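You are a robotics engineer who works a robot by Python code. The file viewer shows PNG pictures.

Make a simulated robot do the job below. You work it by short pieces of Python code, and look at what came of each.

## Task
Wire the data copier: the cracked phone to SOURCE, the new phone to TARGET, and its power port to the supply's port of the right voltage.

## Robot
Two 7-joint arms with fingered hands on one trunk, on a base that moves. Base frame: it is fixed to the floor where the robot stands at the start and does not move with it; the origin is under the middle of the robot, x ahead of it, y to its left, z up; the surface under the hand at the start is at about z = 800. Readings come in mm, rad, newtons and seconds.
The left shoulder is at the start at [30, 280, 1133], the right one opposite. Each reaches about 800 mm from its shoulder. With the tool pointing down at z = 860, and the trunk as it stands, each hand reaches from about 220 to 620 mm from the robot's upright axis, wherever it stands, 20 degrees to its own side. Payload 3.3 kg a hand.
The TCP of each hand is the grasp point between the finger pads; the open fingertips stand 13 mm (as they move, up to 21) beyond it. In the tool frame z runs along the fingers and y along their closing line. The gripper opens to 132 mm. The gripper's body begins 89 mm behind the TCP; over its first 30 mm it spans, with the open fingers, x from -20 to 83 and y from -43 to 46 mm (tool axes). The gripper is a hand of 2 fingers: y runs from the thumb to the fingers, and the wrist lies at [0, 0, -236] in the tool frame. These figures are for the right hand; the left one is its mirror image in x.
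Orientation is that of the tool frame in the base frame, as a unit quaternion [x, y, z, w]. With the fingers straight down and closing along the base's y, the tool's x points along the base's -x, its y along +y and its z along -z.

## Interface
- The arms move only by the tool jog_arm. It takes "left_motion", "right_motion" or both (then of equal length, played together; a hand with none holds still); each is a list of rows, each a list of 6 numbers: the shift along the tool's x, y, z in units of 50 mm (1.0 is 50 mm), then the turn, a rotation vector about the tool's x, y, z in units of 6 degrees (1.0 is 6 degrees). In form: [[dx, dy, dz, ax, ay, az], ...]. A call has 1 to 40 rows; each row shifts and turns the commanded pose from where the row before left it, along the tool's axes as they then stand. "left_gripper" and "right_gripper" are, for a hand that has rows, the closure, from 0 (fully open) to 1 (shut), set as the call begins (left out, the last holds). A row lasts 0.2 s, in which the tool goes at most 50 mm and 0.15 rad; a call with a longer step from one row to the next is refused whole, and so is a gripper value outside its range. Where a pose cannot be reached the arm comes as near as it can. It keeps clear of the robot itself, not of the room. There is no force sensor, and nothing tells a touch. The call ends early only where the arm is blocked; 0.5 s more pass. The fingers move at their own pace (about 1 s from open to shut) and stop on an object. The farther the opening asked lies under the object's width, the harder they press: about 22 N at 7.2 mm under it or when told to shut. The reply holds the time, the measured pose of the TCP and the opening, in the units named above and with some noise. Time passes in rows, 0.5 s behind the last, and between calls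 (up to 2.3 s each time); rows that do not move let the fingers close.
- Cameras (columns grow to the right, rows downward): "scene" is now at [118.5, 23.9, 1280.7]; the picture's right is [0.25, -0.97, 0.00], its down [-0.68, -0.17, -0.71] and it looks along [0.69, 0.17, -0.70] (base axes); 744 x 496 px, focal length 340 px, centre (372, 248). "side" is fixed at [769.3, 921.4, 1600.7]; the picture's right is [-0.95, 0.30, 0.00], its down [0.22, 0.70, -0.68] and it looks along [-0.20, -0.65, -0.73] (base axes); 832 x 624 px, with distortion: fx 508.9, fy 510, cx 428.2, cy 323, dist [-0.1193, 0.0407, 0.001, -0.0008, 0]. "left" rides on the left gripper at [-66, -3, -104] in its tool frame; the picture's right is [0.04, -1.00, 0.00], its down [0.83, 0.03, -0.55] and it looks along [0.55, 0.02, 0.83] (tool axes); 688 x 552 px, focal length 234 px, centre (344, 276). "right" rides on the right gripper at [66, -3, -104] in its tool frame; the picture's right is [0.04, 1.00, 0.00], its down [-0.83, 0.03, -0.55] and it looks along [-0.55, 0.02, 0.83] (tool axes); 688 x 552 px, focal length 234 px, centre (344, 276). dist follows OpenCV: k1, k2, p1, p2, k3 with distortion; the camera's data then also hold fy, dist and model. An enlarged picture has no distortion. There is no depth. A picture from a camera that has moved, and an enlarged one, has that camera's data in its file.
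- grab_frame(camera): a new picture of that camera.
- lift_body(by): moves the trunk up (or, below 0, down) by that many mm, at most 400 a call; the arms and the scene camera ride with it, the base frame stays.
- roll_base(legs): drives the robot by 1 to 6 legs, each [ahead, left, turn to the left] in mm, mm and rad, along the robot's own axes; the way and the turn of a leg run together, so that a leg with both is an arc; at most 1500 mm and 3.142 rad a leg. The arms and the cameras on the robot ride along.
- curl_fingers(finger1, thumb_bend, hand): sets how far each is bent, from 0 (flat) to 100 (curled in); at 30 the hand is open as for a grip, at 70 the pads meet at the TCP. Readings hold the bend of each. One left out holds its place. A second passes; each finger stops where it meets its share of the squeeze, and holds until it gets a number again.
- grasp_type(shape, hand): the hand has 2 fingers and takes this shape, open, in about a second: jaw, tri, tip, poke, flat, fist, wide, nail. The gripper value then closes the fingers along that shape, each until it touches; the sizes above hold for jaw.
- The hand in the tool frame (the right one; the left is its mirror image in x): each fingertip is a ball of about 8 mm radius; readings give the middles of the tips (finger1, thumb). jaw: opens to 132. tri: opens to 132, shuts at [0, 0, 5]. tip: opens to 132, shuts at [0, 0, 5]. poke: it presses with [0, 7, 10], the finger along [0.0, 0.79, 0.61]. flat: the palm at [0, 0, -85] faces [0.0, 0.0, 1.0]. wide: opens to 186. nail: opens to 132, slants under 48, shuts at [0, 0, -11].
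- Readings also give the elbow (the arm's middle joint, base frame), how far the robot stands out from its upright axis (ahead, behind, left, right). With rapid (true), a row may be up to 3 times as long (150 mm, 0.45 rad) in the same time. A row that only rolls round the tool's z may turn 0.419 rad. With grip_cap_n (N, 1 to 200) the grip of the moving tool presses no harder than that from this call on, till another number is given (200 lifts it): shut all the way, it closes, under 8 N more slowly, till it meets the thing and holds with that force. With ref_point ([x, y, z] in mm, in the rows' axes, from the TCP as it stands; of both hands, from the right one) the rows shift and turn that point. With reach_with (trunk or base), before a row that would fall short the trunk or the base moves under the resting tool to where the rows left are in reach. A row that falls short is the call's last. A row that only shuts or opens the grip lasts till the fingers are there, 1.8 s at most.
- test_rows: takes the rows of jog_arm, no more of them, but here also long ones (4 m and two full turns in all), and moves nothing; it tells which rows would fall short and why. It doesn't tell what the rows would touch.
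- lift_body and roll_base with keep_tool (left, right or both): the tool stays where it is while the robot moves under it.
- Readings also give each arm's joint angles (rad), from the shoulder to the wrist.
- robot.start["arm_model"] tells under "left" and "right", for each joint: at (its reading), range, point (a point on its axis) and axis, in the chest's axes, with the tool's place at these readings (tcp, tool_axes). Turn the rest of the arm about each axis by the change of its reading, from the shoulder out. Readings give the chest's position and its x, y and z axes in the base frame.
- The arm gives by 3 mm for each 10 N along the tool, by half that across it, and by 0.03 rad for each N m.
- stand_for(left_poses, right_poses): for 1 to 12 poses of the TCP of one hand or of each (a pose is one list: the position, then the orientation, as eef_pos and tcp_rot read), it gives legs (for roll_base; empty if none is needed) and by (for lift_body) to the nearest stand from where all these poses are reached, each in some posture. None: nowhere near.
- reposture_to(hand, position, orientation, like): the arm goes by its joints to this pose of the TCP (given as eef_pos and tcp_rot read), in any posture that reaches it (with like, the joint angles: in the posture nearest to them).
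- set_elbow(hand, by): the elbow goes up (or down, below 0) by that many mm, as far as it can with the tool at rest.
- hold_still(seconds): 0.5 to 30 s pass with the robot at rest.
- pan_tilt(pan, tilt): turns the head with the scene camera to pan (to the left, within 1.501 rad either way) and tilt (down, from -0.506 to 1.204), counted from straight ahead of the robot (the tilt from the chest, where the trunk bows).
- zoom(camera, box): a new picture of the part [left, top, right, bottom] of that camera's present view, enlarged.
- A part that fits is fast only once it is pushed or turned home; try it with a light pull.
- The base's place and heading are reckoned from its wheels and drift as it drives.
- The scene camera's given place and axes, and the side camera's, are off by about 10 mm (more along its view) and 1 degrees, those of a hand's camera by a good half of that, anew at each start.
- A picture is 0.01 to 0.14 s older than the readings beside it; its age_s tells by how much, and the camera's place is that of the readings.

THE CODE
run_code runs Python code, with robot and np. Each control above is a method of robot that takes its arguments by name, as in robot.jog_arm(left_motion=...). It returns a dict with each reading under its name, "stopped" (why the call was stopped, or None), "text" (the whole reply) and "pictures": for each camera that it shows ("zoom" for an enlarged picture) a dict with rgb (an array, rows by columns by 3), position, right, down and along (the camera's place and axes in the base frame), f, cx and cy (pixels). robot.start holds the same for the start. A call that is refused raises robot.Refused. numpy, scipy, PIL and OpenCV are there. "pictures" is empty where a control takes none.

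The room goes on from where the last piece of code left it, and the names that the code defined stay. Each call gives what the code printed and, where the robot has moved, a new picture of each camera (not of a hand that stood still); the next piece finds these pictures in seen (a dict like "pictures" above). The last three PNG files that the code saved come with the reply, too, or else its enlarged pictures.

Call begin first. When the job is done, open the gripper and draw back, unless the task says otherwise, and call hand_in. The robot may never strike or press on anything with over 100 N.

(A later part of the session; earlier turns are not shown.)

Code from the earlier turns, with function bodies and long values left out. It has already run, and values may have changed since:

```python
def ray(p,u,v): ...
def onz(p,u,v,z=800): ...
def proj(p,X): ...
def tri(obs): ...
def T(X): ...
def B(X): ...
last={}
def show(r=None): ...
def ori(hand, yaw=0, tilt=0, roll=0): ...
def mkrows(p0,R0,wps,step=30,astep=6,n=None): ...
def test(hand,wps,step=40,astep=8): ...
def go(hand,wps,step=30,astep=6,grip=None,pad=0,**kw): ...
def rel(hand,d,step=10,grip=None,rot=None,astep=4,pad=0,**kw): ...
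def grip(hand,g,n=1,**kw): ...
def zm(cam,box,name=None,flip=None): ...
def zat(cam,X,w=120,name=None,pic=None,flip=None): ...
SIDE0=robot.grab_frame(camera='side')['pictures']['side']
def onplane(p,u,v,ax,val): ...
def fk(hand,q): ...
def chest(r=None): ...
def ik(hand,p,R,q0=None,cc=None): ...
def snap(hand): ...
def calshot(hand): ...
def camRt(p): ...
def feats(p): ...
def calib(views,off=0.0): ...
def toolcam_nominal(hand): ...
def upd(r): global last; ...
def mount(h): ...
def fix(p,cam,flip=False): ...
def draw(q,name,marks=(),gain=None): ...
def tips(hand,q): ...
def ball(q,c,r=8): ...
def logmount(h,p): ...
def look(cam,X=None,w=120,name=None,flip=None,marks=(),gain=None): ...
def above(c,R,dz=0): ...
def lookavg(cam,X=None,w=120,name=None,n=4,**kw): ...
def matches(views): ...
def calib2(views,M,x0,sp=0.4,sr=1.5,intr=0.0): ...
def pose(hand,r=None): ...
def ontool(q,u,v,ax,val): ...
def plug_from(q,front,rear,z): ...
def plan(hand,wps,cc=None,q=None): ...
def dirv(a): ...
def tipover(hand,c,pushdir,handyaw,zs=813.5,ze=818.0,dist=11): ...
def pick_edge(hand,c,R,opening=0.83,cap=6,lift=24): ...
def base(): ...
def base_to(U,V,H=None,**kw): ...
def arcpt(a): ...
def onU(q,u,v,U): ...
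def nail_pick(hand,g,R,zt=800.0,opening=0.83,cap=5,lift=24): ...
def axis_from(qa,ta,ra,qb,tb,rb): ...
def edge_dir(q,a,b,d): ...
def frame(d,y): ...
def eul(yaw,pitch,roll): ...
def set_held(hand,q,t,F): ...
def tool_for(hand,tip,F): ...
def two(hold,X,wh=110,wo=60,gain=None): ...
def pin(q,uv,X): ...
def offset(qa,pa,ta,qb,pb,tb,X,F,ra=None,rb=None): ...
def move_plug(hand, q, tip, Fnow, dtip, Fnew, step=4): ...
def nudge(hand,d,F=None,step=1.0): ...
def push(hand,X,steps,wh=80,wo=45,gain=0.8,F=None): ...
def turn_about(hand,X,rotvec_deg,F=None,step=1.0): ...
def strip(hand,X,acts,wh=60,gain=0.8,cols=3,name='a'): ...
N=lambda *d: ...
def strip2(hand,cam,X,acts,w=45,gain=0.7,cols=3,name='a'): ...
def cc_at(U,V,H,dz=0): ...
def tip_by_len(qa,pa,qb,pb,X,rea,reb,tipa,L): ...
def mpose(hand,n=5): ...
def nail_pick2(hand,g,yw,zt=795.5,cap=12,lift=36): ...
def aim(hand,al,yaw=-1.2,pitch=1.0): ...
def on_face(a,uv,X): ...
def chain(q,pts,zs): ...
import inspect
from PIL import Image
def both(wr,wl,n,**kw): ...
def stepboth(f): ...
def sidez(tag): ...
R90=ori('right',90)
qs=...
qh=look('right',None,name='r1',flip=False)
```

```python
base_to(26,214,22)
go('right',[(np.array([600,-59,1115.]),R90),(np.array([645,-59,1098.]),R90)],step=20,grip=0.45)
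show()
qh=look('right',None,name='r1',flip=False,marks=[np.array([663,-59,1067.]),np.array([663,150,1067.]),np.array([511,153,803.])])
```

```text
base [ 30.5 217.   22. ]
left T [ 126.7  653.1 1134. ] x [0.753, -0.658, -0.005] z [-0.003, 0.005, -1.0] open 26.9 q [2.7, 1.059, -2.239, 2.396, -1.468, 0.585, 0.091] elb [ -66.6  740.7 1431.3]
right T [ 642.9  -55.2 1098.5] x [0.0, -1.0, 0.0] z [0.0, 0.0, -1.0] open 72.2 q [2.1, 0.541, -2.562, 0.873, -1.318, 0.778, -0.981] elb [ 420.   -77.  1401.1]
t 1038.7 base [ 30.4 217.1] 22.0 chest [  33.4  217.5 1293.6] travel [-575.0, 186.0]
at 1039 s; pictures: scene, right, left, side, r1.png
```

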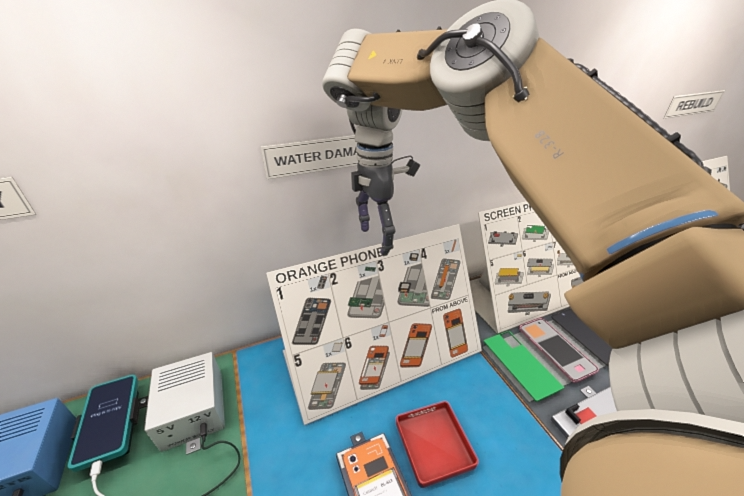

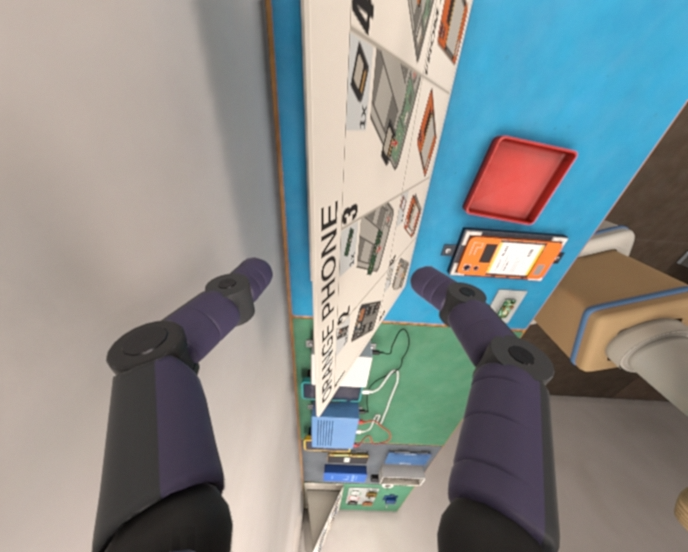

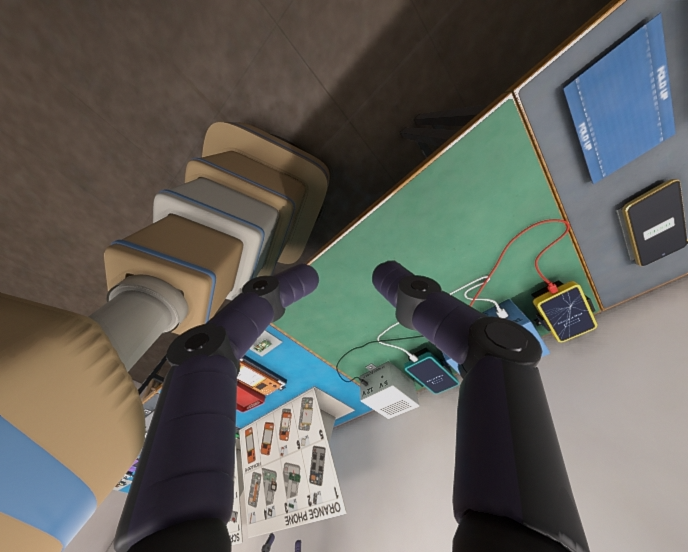

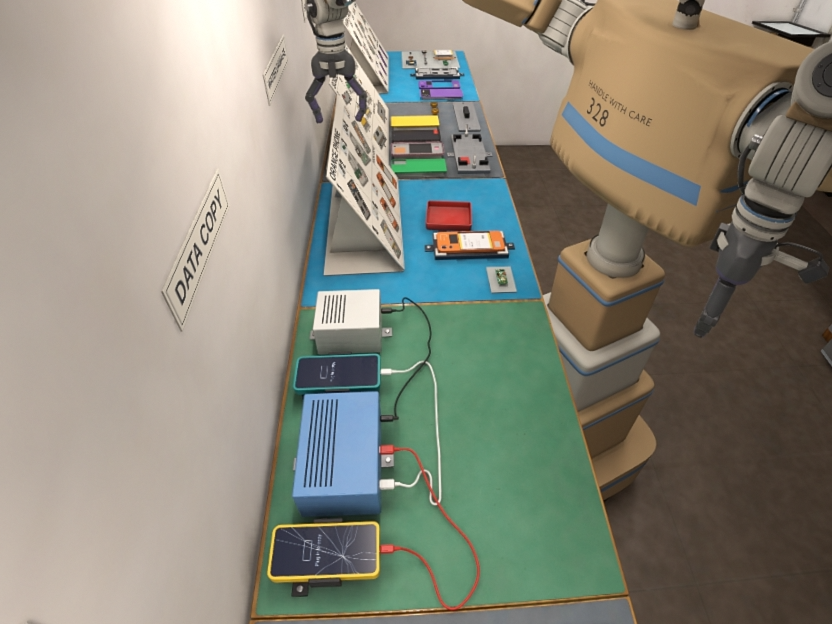

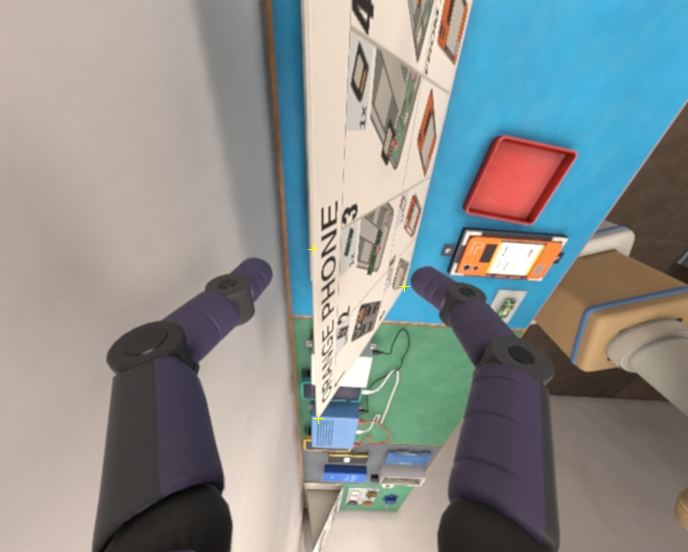

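```python
go('right',[(np.array([648,-59,1070.]),R90),(np.array([648,-59,1047.]),R90)],step=12)
show()
grip('right',0.8,n=3,grip_cap_n=7)
qh=look('right',None,name='r1',flip=False)
```

```text
left T [ 126.8  652.8 1134.1] x [0.753, -0.658, -0.005] z [-0.003, 0.005, -1.0] open 26.9 q [2.7, 1.059, -2.239, 2.396, -1.468, 0.585, 0.091] elb [ -66.6  740.7 1431.3]
right T [ 647.   -58.3 1046.6] x [0.0, -1.0, 0.0] z [-0.003, -0.0, -1.0] open 72.2 q [1.99, 0.599, -2.487, 0.908, -1.227, 0.674, -0.918] elb [ 428.2  -86.1 1376.1]
t 1040.1 base [ 30.5 217. ] 22.0 chest [  33.5  217.2 1293.6] travel [-575.0, 186.0]
at 1042 s; pictures: scene, right, side, r1.png
```

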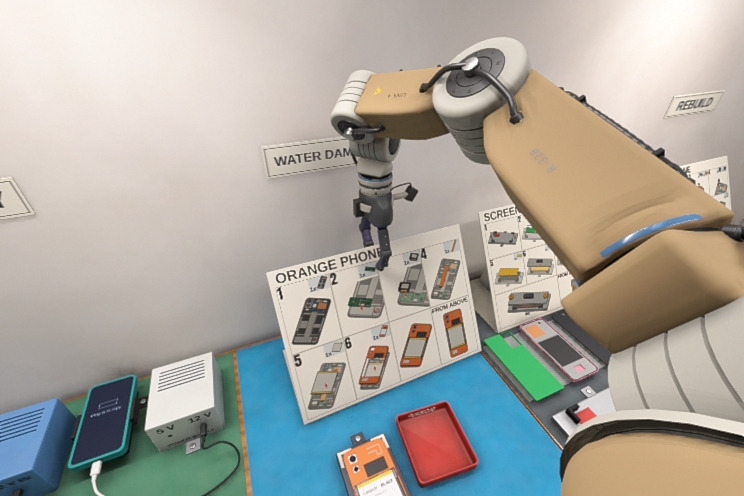

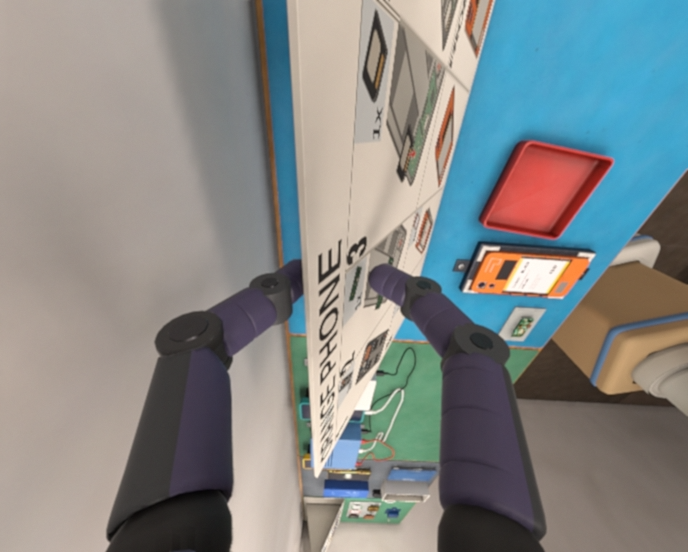

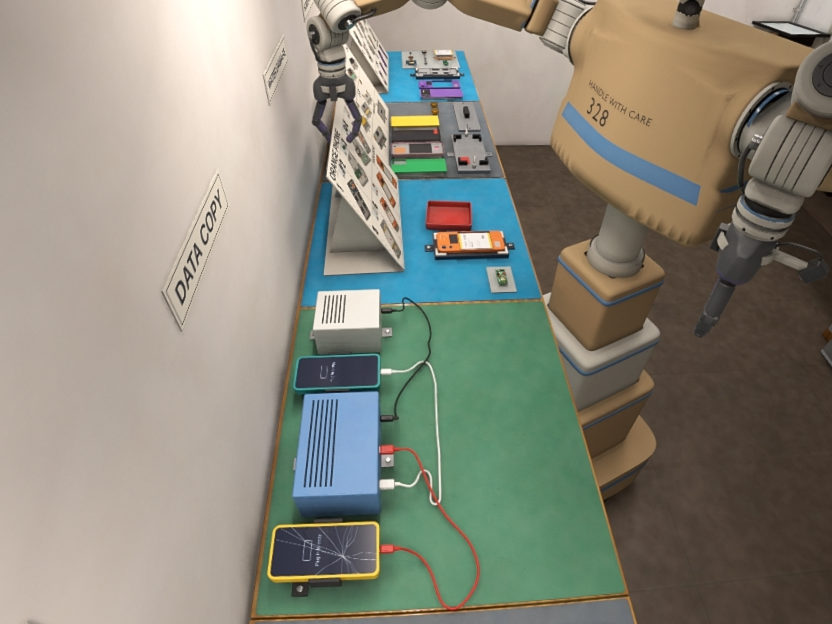

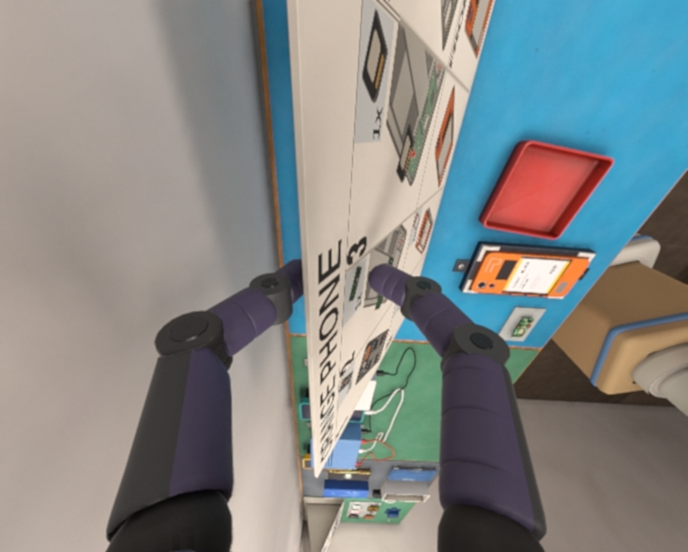

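```python
grip('right',1.0,n=4,grip_cap_n=7)
grip('right',1.0,n=3,grip_cap_n=14)
show()
p0,_=pose('right')
r0=np.array([137.,0,243.]); piv=p0-r0
def arc(a):
    a=np.radians(a); return piv+np.array([r0[0]*np.cos(a)-r0[2]*np.sin(a),0,r0[0]*np.sin(a)+r0[2]*np.cos(a)])
print([arc(a).round(1) for a in (4,8,12,16)])
go('right',[(arc(a),R90) for a in (3,6,9,12,15)],step=8)
show()
```

```text
left T [ 126.7  653.  1134. ] x [0.753, -0.658, -0.005] z [-0.003, 0.005, -1.0] open 26.9 q [2.7, 1.059, -2.239, 2.396, -1.468, 0.585, 0.091] elb [ -66.6  740.7 1431.3]
right T [ 647.3  -58.4 1046.4] x [0.0, -1.0, 0.001] z [-0.008, -0.001, -1.0] open 3.0 q [1.986, 0.59, -2.496, 0.894, -1.23, 0.691, -0.925] elb [ 430.8  -85.7 1375.4]
t 1044.6 base [ 30.5 217. ] 22.0 chest [  33.4  217.4 1293.6] travel [-575.0, 186.0]
[array([ 628.9,  -58.9, 1055.8]), array([ 611. ,  -58.9, 1063.5]), array([ 592.7,  -58.9, 1070. ]), array([ 573.9,  -58.9, 1075.2])]
left T [ 126.6  652.6 1134.2] x [0.753, -0.658, -0.005] z [-0.003, 0.005, -1.0] open 26.9 q [2.698, 1.058, -2.239, 2.395, -1.468, 0.583, 0.089] elb [ -66.6  740.7 1431.3]
right T [ 580.1  -57.4 1072.1] x [-0.001, -1.0, 0.0] z [0.01, -0.0, -1.0] open 3.1 q [2.213, 0.859, -2.33, 1.466, -1.353, 0.412, -0.688] elb [ 392.9 -160.7 1401.4]
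t 1047.0 base [ 30.5 217. ] 22.0 chest [  34.6  216.5 1293.9] travel [-575.0, 186.0]
at 1047 s; pictures: scene, right, side
```

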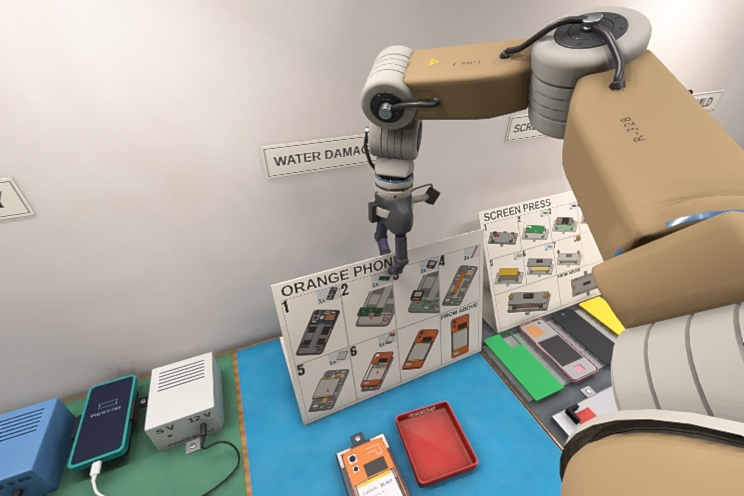

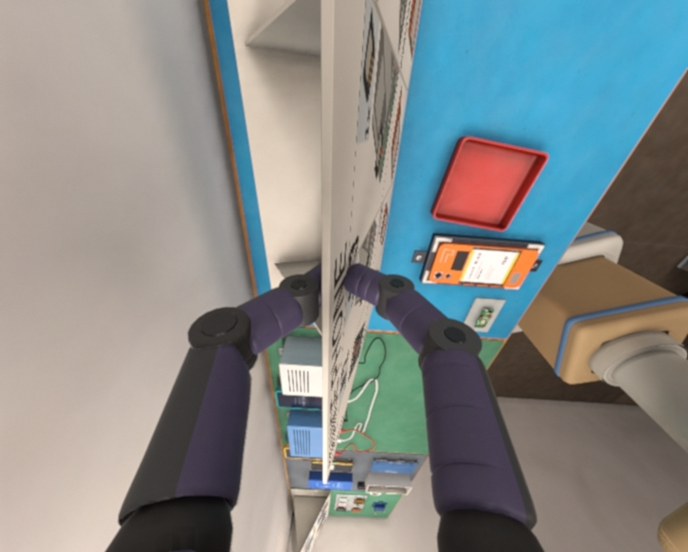

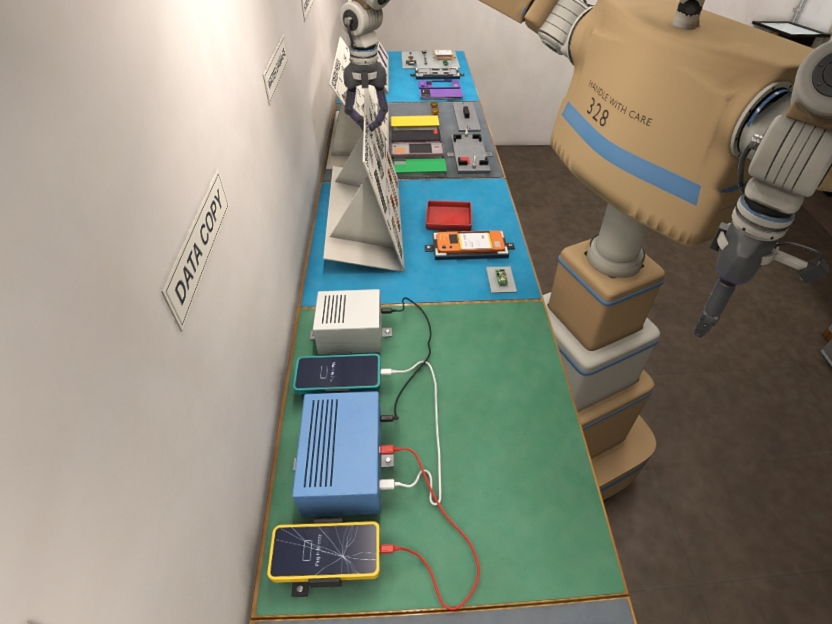

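```python
go('right',[(arc(17),R90),(arc(19),R90)],step=6)
rel('right',[0,0,20],step=4)
show()
```

```text
left T [ 127.2  652.1 1133.6] x [0.753, -0.658, -0.005] z [-0.003, 0.005, -1.0] open 26.9 q [2.697, 1.059, -2.241, 2.396, -1.466, 0.581, 0.091] elb [ -66.6  740.7 1431.3]
right T [ 559.6  -58.5 1099.8] x [0.009, -1.0, -0.003] z [-0.0, 0.003, -1.0] open 1.1 q [2.321, 0.881, -2.347, 1.559, -1.412, 0.449, -0.663] elb [ 381.4 -171.1 1415. ]
t 1049.4 base [ 30.5 217. ] 22.0 chest [  33.7  216.8 1294.1] travel [-575.0, 186.0]
at 1049 s; pictures: scene, right, side
```

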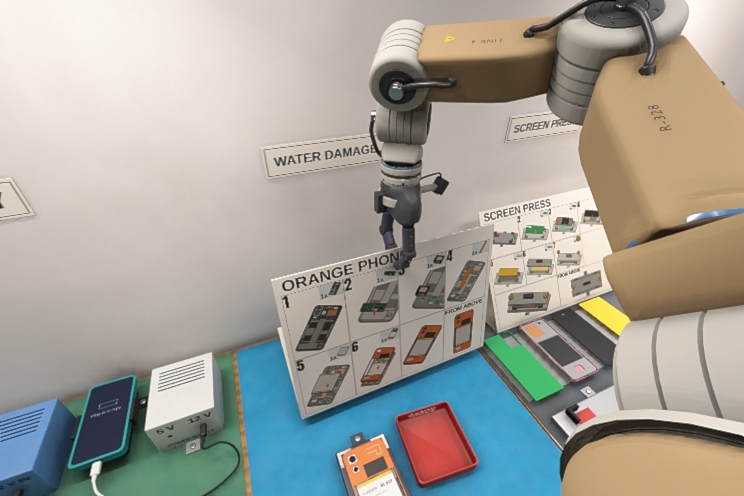

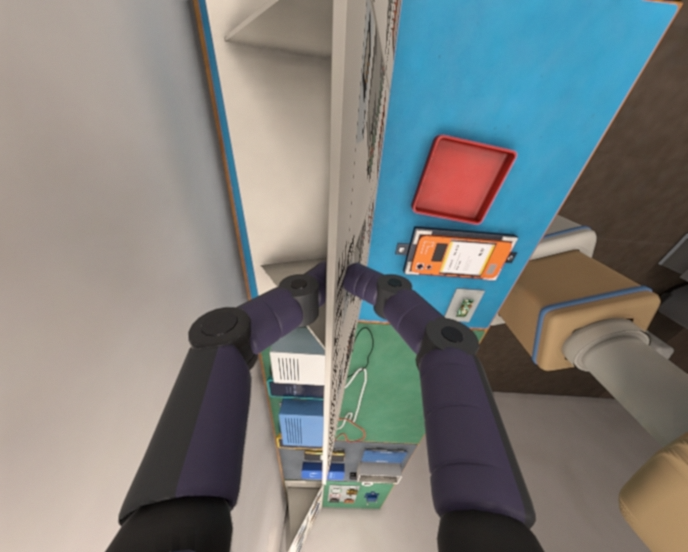

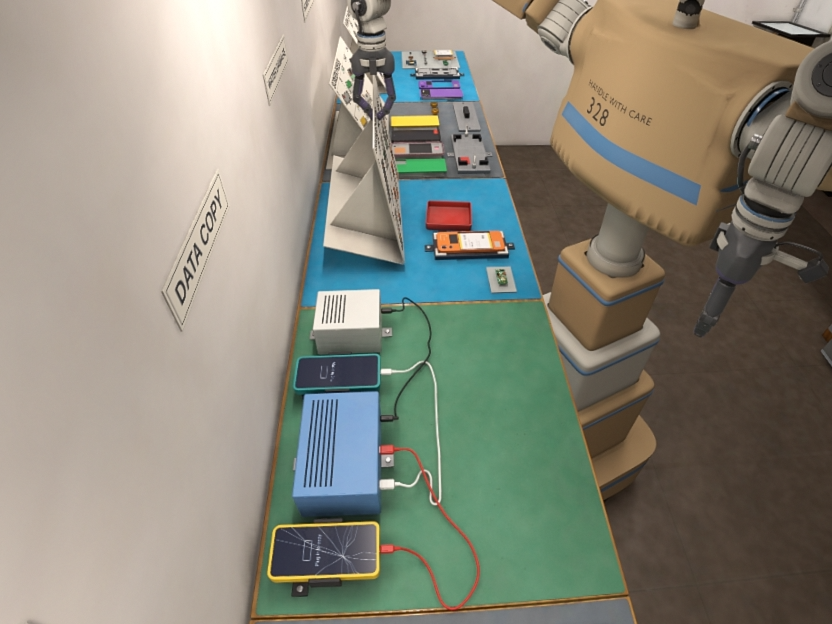

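```python
rel('right',[0,0,55],step=8)
upd(robot.pan_tilt(pan=1.45,tilt=0.7))
show()
print(plan('right',[(np.array([400,300,1155.]),R90),(np.array([300,525,1155.]),R90),(np.array([300,525,1082.]),R90),(np.array([390,525,1046.]),R90),(np.array([390,525,1110.]),R90)],cc_at(-120,590,15)))
```

```text
left T [ 127.1  652.4 1133.5] x [0.753, -0.658, -0.005] z [-0.003, 0.005, -1.0] open 26.9 q [2.697, 1.058, -2.239, 2.396, -1.466, 0.581, 0.091] elb [ -66.6  740.7 1431.3]
right T [ 558.   -58.  1153.2] x [0.009, -1.0, -0.003] z [-0.0, 0.003, -1.0] open 1.0 q [2.491, 0.764, -2.499, 1.494, -1.421, 0.621, -0.719] elb [ 363.9 -152.8 1456.4]
t 1053.8 base [ 30.5 217. ] 22.0 chest [  33.5  217.1 1293.9] travel [-575.0, 186.0]
[ 400.  300. 1155.] 0.0 [2.37, 0.58, -2.48, 1.32, -1.36, 0.71, -0.79] elb [ 195.  232. 1458.] wr [ 400.  300. 1391.]
[ 300.  525. 1155.] 0.0 [2.28, 0.25, -2.01, 1.63, -1.29, 0.66, 0.01] elb [ 202.  334. 1472.] wr [ 300.  525. 1391.]
[ 300.  525. 1082.] 0.0 [2.13, 0.28, -2.04, 1.72, -1.19, 0.48, 0.1] elb [ 228.  333. 1433.] wr [ 300.  525. 1318.]
[ 390.  525. 1046.] 0.0 [2.01, 0.12, -2.29, 1.22, -1.08, 0.62, -0.21] elb [ 238.  379. 1399.] wr [ 390.  525. 1282.]
[ 390.  525. 1110.] 0.0 [2.14, 0.08, -2.31, 1.17, -1.16, 0.78, -0.28] elb [ 220.  385. 1434.] wr [ 390.  525. 1346.]
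[ 2.1  0.1 -2.3  1.2 -1.2  0.8 -0.3]
at 1054 s; pictures: scene, right, side
```

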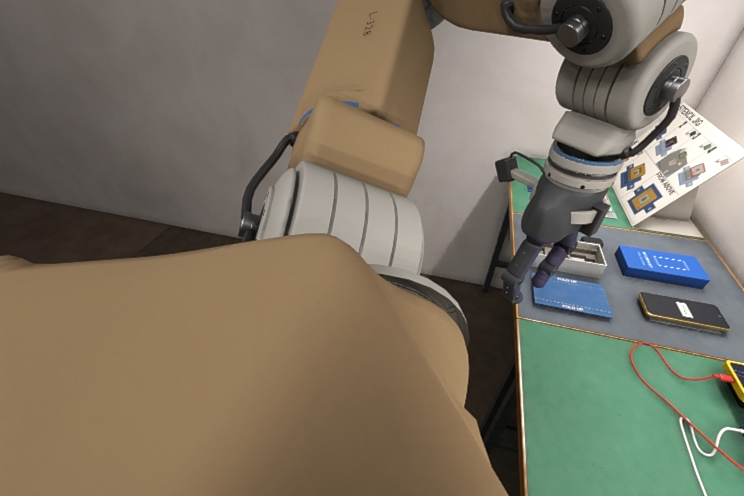

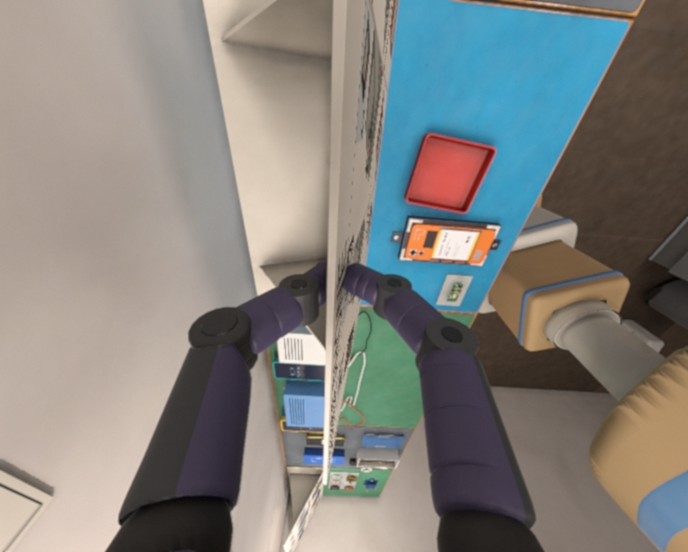

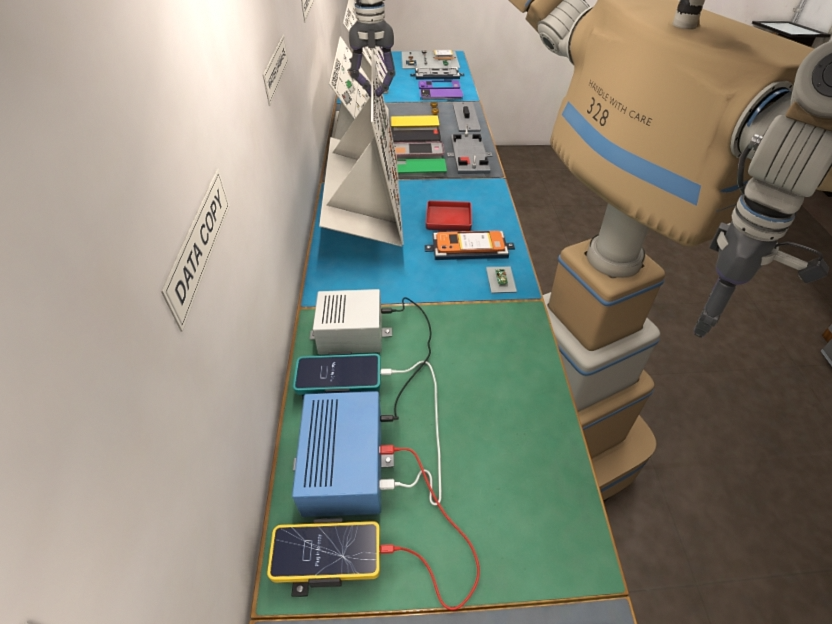

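```python
qh=look('right',None,name='r1',flip=False)
for uv in [(650,258),(650,300),(660,345)]: print(uv,onz(qh,*uv,z=0))
print([l for l in last['text'].split('\n') if 'stand' in l.lower() or 'behind' in l.lower()][:3] if isinstance(last,dict) and 'text' in last else last.keys())
upd(robot.pan_tilt(pan=-0.3,tilt=0.75))
go('right',[(np.array([500,-50,1155.]),R90),(np.array([470,0,1155.]),R90)],step=10)
show()
```

```text
(650, 258) [-1301.7   460.8     0. ]
(650, 300) [-1551.    771.2     0. ]
(660, 345) [-1975.3  1199.1     0. ]
['stands out: [445.0, 303.0, 591.0, 544.0]']
left T [ 126.1  654.3 1133.4] x [0.753, -0.658, -0.005] z [-0.003, 0.005, -1.0] open 26.9 q [2.698, 1.056, -2.239, 2.393, -1.468, 0.585, 0.089] elb [ -66.6  740.7 1431.3]
right T [ 468.7   -0.1 1156.2] x [-0.001, -1.0, 0.0] z [0.0, 0.0, -1.0] open 0.6 q [2.594, 0.831, -2.299, 2.009, -1.401, 0.602, -0.202] elb [ 344.3 -175.3 1466.4]
t 1058.8 base [ 30.5 217. ] 22.0 chest [  32.7  217.1 1292.7] travel [-575.0, 186.0]
at 1059 s; pictures: scene, right, side, r1.png
```

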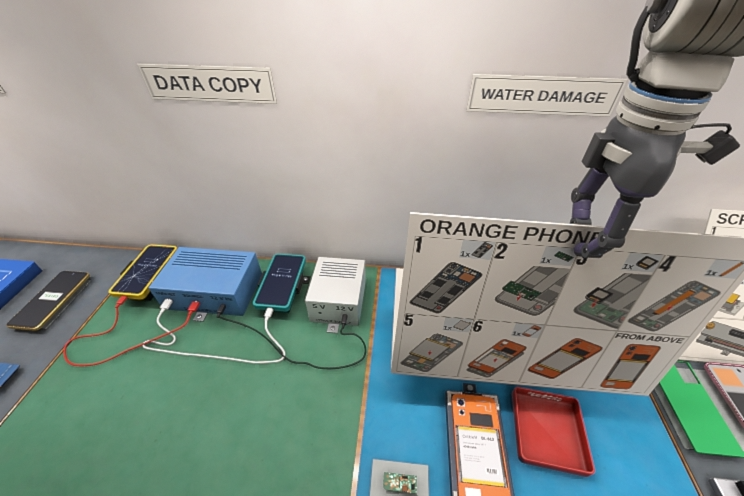

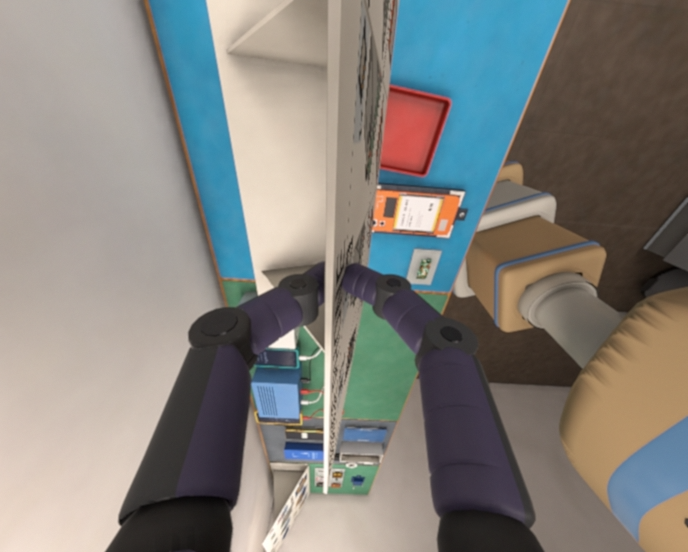

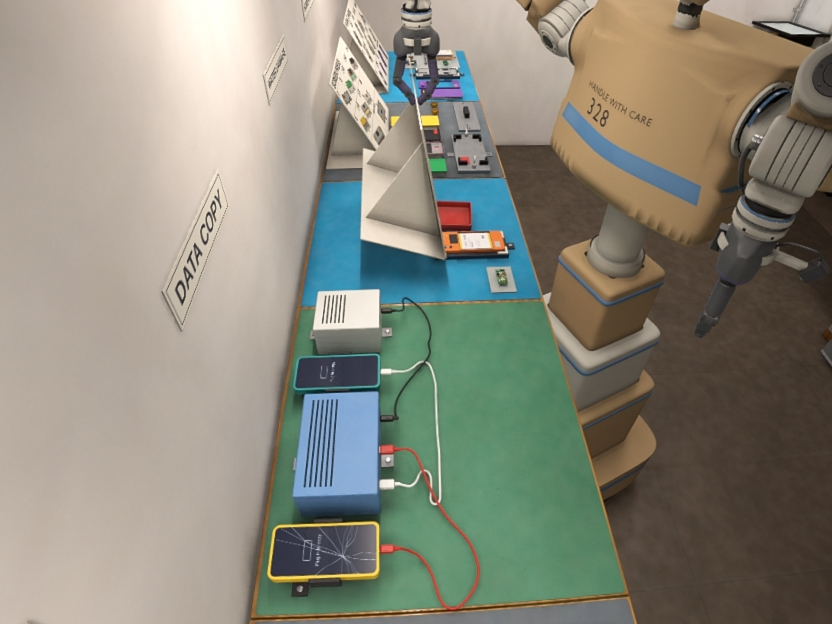

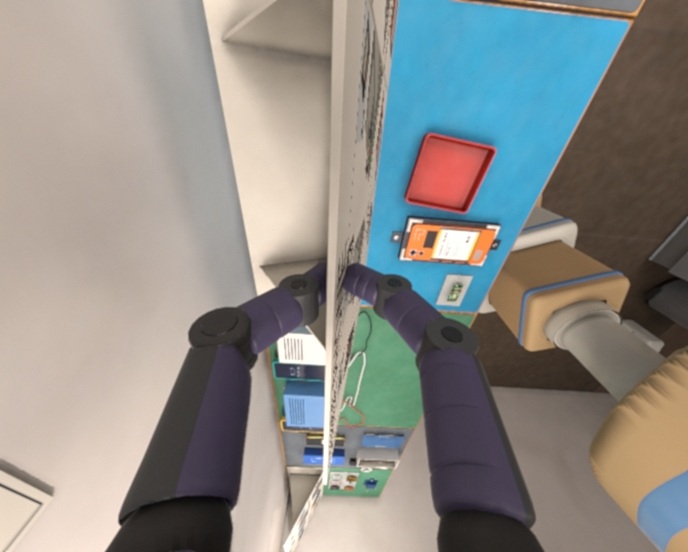

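```python
base_to(-120,217)
p,_=pose('right')
go('right',[(np.array([p[0],130,1155.]),R90)],step=10)
show()
```

```text
base [-124.2  220.    21.8]
left T [ -24.9  654.4 1134.5] x [0.753, -0.658, -0.004] z [-0.003, 0.003, -1.0] open 26.9 q [2.698, 1.058, -2.239, 2.395, -1.468, 0.583, 0.091] elb [-217.5  743.9 1431.4]
right T [ 321.1  131.4 1155.1] x [-0.001, -1.0, 0.002] z [-0.001, -0.002, -1.0] open 0.2 q [2.391, 0.475, -2.128, 1.831, -1.258, 0.646, 0.066] elb [ 225.9  -64.9 1481.8]
t 1064.1 base [-123.8  220. ] 21.77 chest [-117.   219.7 1293.8] travel [-575.0, 186.0]
at 1064 s; pictures: scene, right, left, side
```

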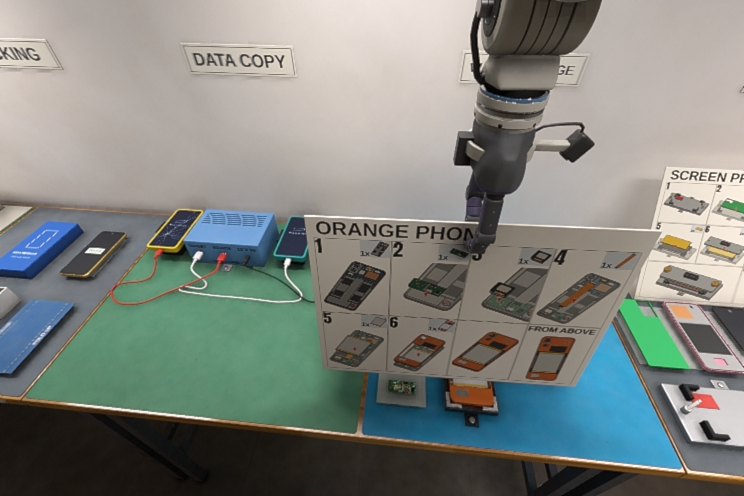

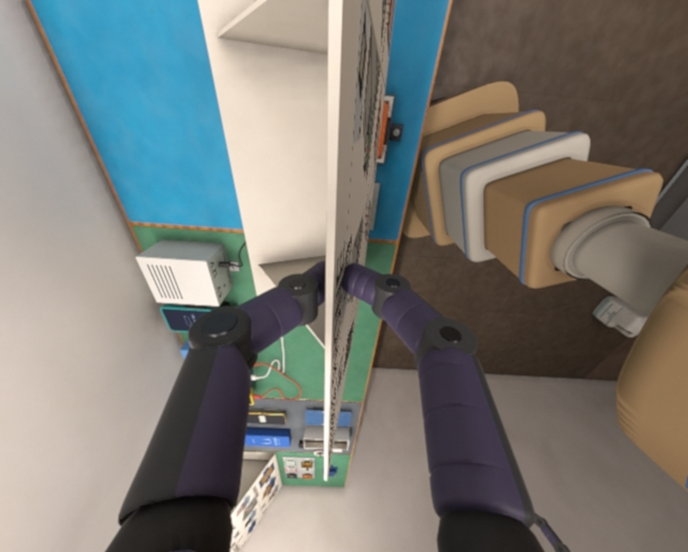

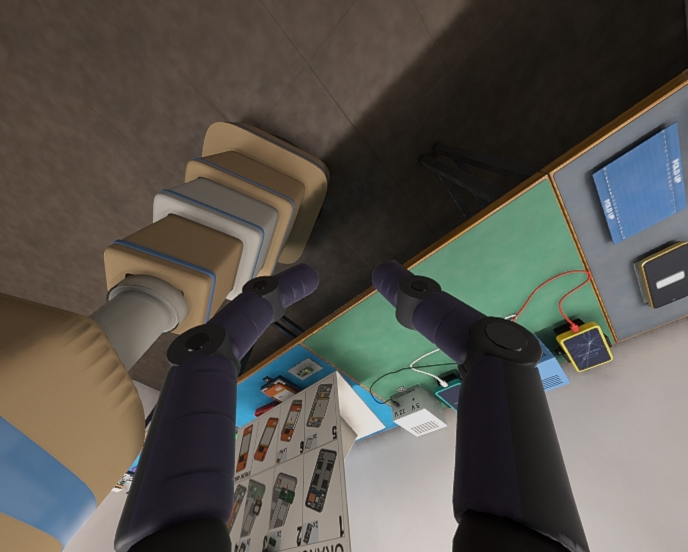

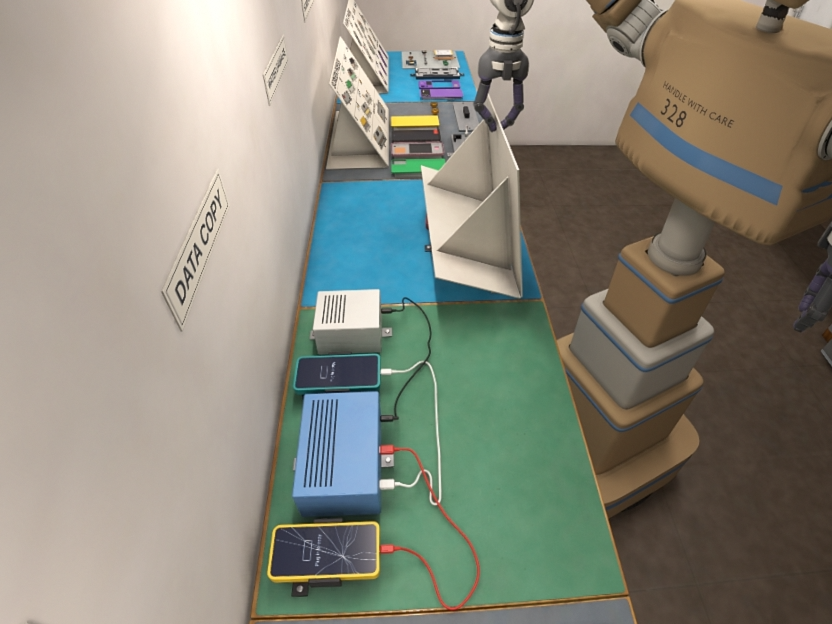

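```python
b=base()
base_to(-124,612)
show()
qs=look('scene',None,name='s1')
```

```text
base [-123.4  611.8   21.8]
left T [ -27.7 1043.1 1134.9] x [0.755, -0.656, -0.005] z [-0.0, 0.008, -1.0] open 26.9 q [2.7, 1.056, -2.238, 2.4, -1.466, 0.586, 0.094] elb [-217.8 1132.5 1435.3]
right T [ 316.6  521.  1154.6] x [0.003, -1.0, -0.002] z [0.001, 0.002, -1.0] open 0.2 q [2.393, 0.48, -2.129, 1.834, -1.258, 0.644, 0.065] elb [ 226.6  325.3 1480.7]
t 1066.7 base [-123.4  611.8] 21.77 chest [-118.5  607.4 1294.8] travel [-576.0, 185.0]
at 1067 s; pictures: scene, right, left, side, s1.png
```

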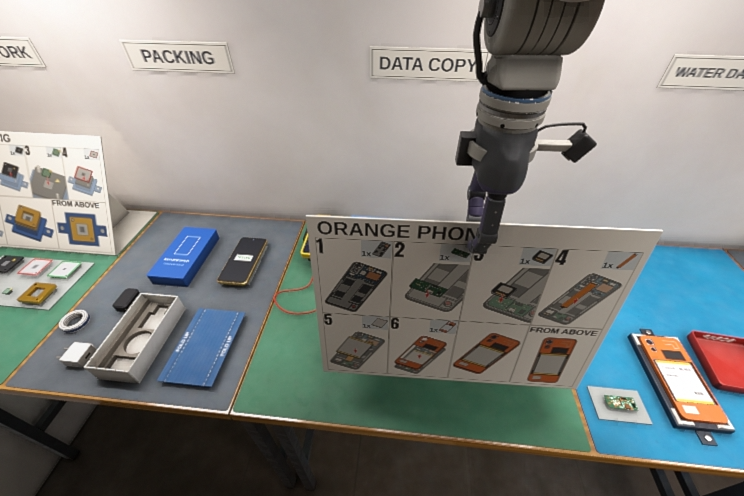

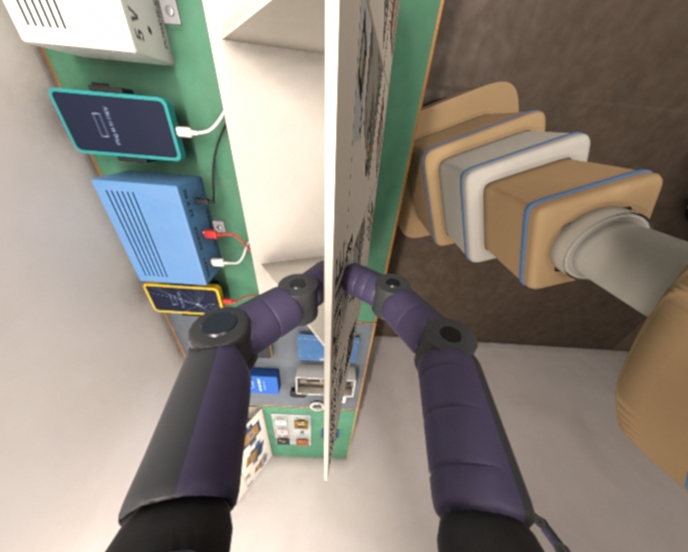

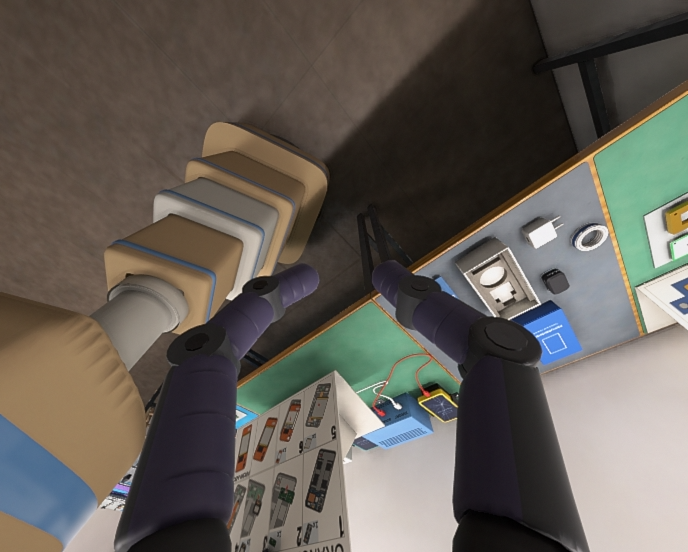

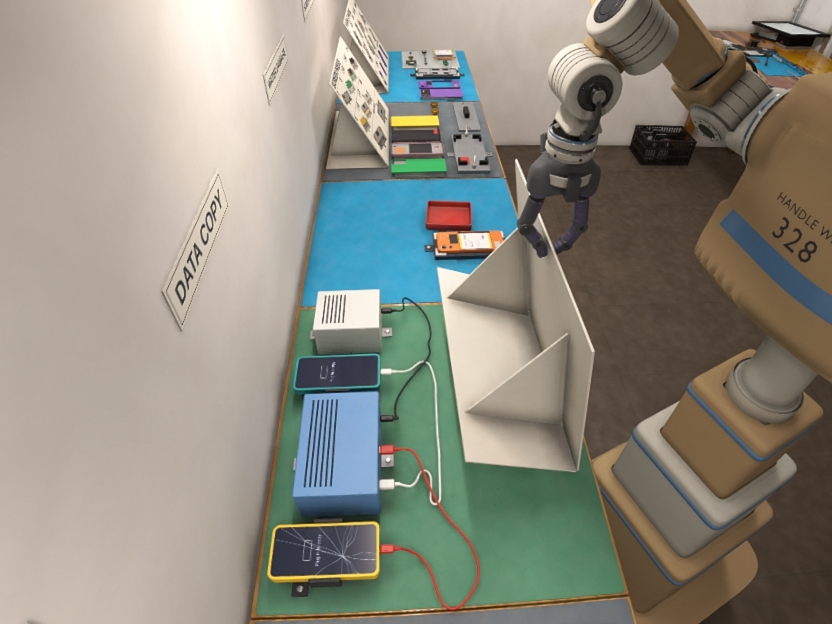

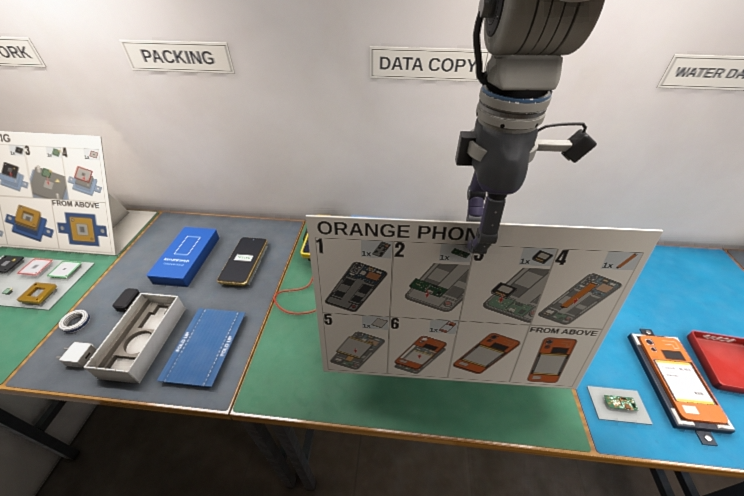

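```python
qh=look('right',None,name='r1',flip=False)
print('screw',onz(qh,219,227,z=805),'supply screw',onz(qh,170,12,z=805))
print('table edge',onz(qh,445,0,z=800),onz(qh,378,322,z=800))
print('scene: edge',onz(qs,232,414,z=800),onz(qs,590,453,z=800))
zq=look('right',np.array([565,644,805.]),w=160,name='r2',marks=[np.array([565,644,805.])])
```

```text
screw [567.4 642.8 805. ] supply screw [558.4 343.5 805. ]
table edge [198.9 314.6 800. ] [211.2 893.  800. ]
scene: edge [207.5 895.3 800. ] [196.7 268.5 800. ]
at 1067 s; pictures: r1.png, r2.png
```

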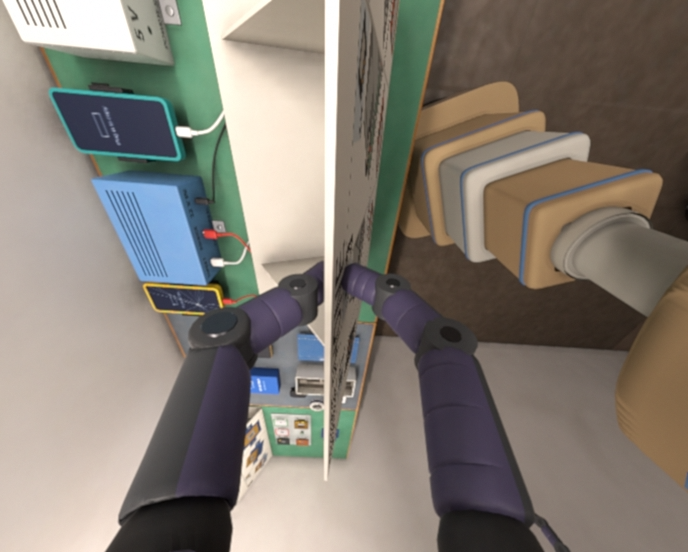

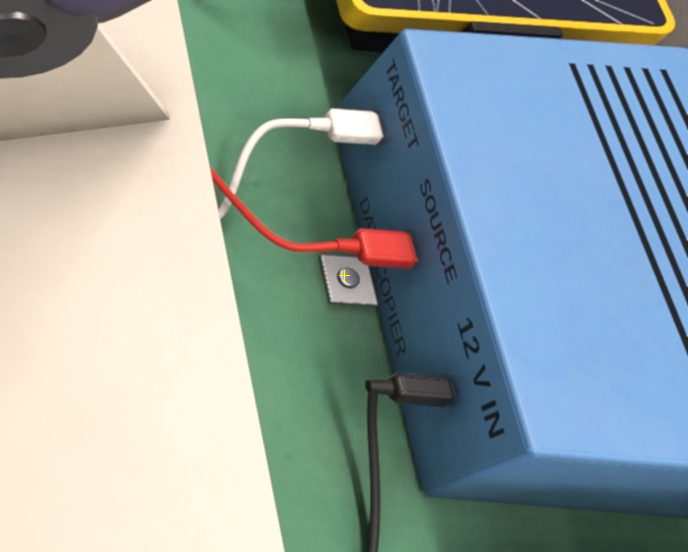

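```python
R89=ori('right',89)
r=test('right',[(np.array([288,524,1150.]),R89),(np.array([288,524,1080.]),R89),(np.array([340,524,1066.]),R89),(np.array([388,524,1044.]),R89),(np.array([395,524,1110.]),R89)])
print(r['text'][:300] if isinstance(r,dict) else r)
if 'every row' in r['text']:
    go('right',[(np.array([288,524,1150.]),R89),(np.array([288,524,1095.]),R89)],step=8)
show()
qs=look('scene',np.array([260,524,820.]),w=600,name='s1',marks=[np.array([245,524+212,802.]),np.array([245,524-212,802.])])
```

```text
every row is in reach
right fingertips at the last pose, as now bent (base frame): [[506.0, 415.0, 1106.0], [520.0, 412.0, 1106.0]]
every row is in reach
right fingertips at the last pose, as now bent (base frame): [[506.0, 415.0, 1106.0], [520.0, 412.0, 1106.0]]
left T [ -29.  1045.6 1133.3] x [0.756, -0.654, -0.004] z [-0.003, 0.003, -1.0] open 26.9 q [2.698, 1.058, -2.239, 2.395, -1.468, 0.583, 0.091] elb [-221.5 1130.9 1433.2]
right T [ 290.1  525.4 1094.4] x [-0.02, -1.0, 0.003] z [-0.002, -0.003, -1.0] open 0.0 q [2.255, 0.513, -2.079, 2.025, -1.187, 0.456, 0.283] elb [ 245.4  325.  1448.8]
t 1069.9 base [-123.4  611.4] 21.77 chest [-118.9  610.  1293.4] travel [-576.0, 185.0]
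at 1070 s; pictures: scene, right, side, s1.png
```

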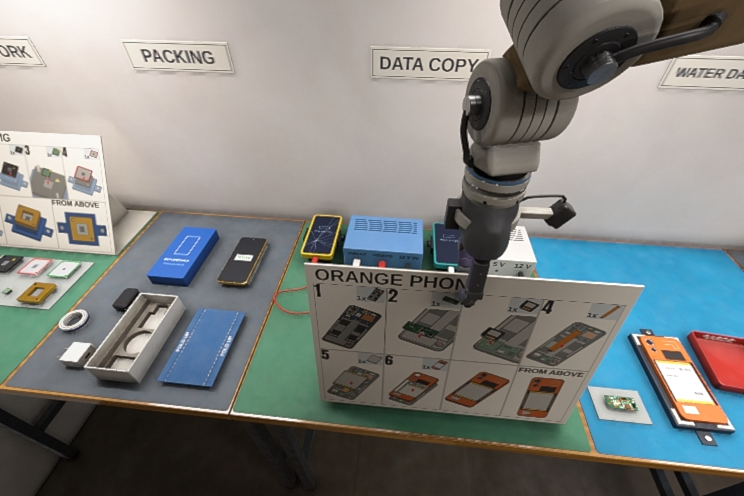

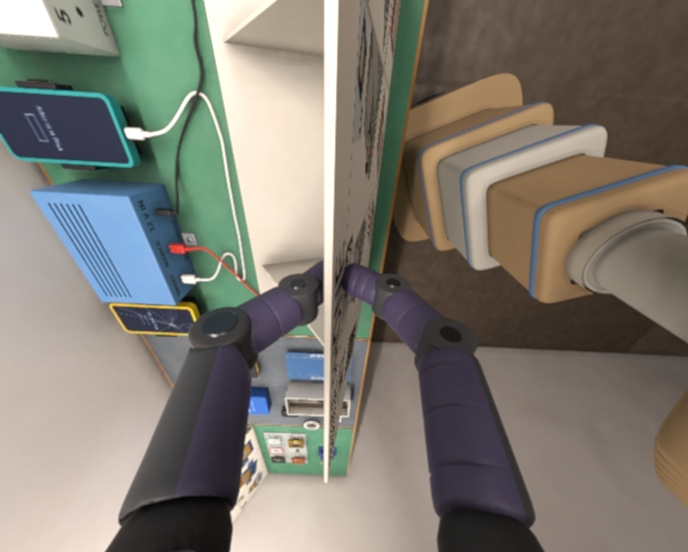

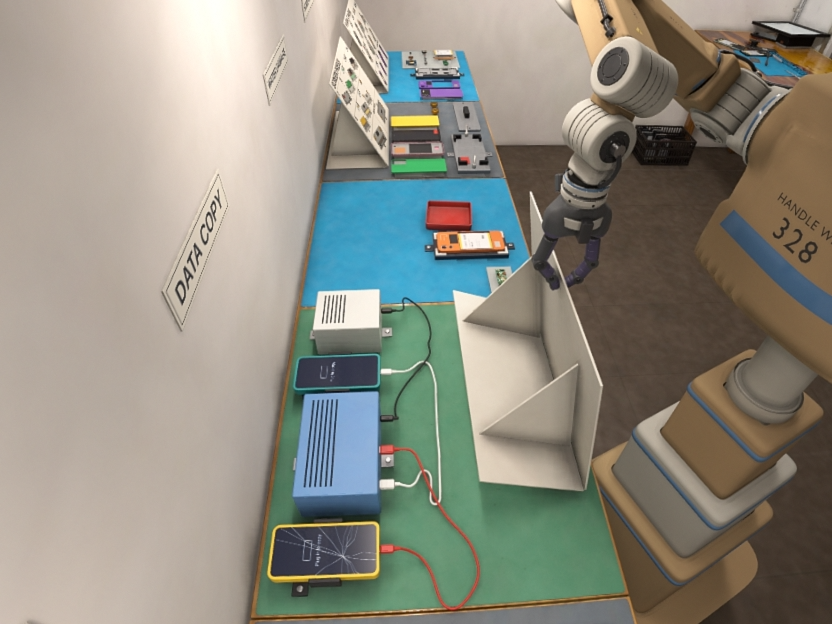

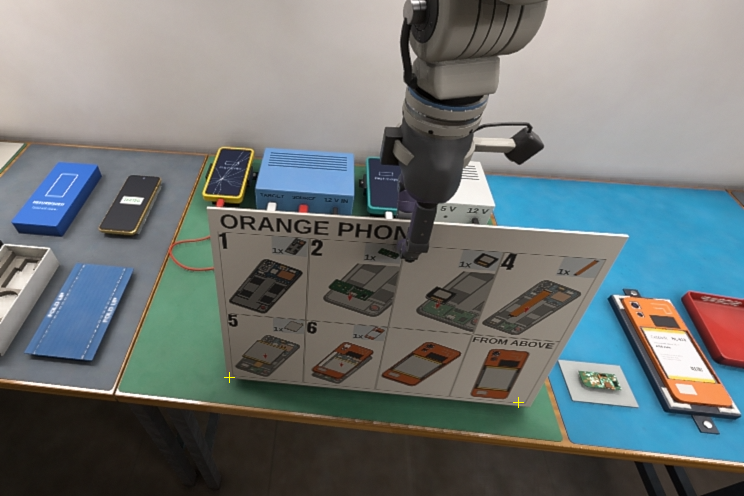

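```python
go('right',[(np.array([297,524,1090.]),R89),(np.array([297,524,1077.]),R89)],step=4)
piv=np.array([246,524,802.5]); r0=np.array([137.,0,243.])
print(arc(19),arc(15))
go('right',[(arc(a),R89) for a in (17,15,12,9,6,4)],step=6)
show()
qs=look('scene',np.array([260,524,820.]),w=600,name='s1',marks=[np.array([245,524+212,802.]),np.array([245,524-212,802.])])
```

```text
[ 296.4  524.  1076.9] [ 315.4  524.  1072.7]
left T [ -29.  1045.5 1133.3] x [0.756, -0.654, -0.004] z [-0.003, 0.003, -1.0] open 26.9 q [2.698, 1.058, -2.239, 2.396, -1.468, 0.583, 0.091] elb [-221.5 1130.9 1433.2]
right T [ 365.6  525.8 1056. ] x [-0.011, -1.0, -0.001] z [-0.002, 0.001, -1.0] open 0.7 q [2.126, 0.456, -2.222, 1.669, -1.133, 0.449, -0.021] elb [ 262.7  343.6 1419.3]
t 1075.1 base [-123.4  611.4] 21.77 chest [-118.7  610.  1293.4] travel [-576.0, 185.0]
at 1075 s; pictures: scene, right, side, s1.png
```

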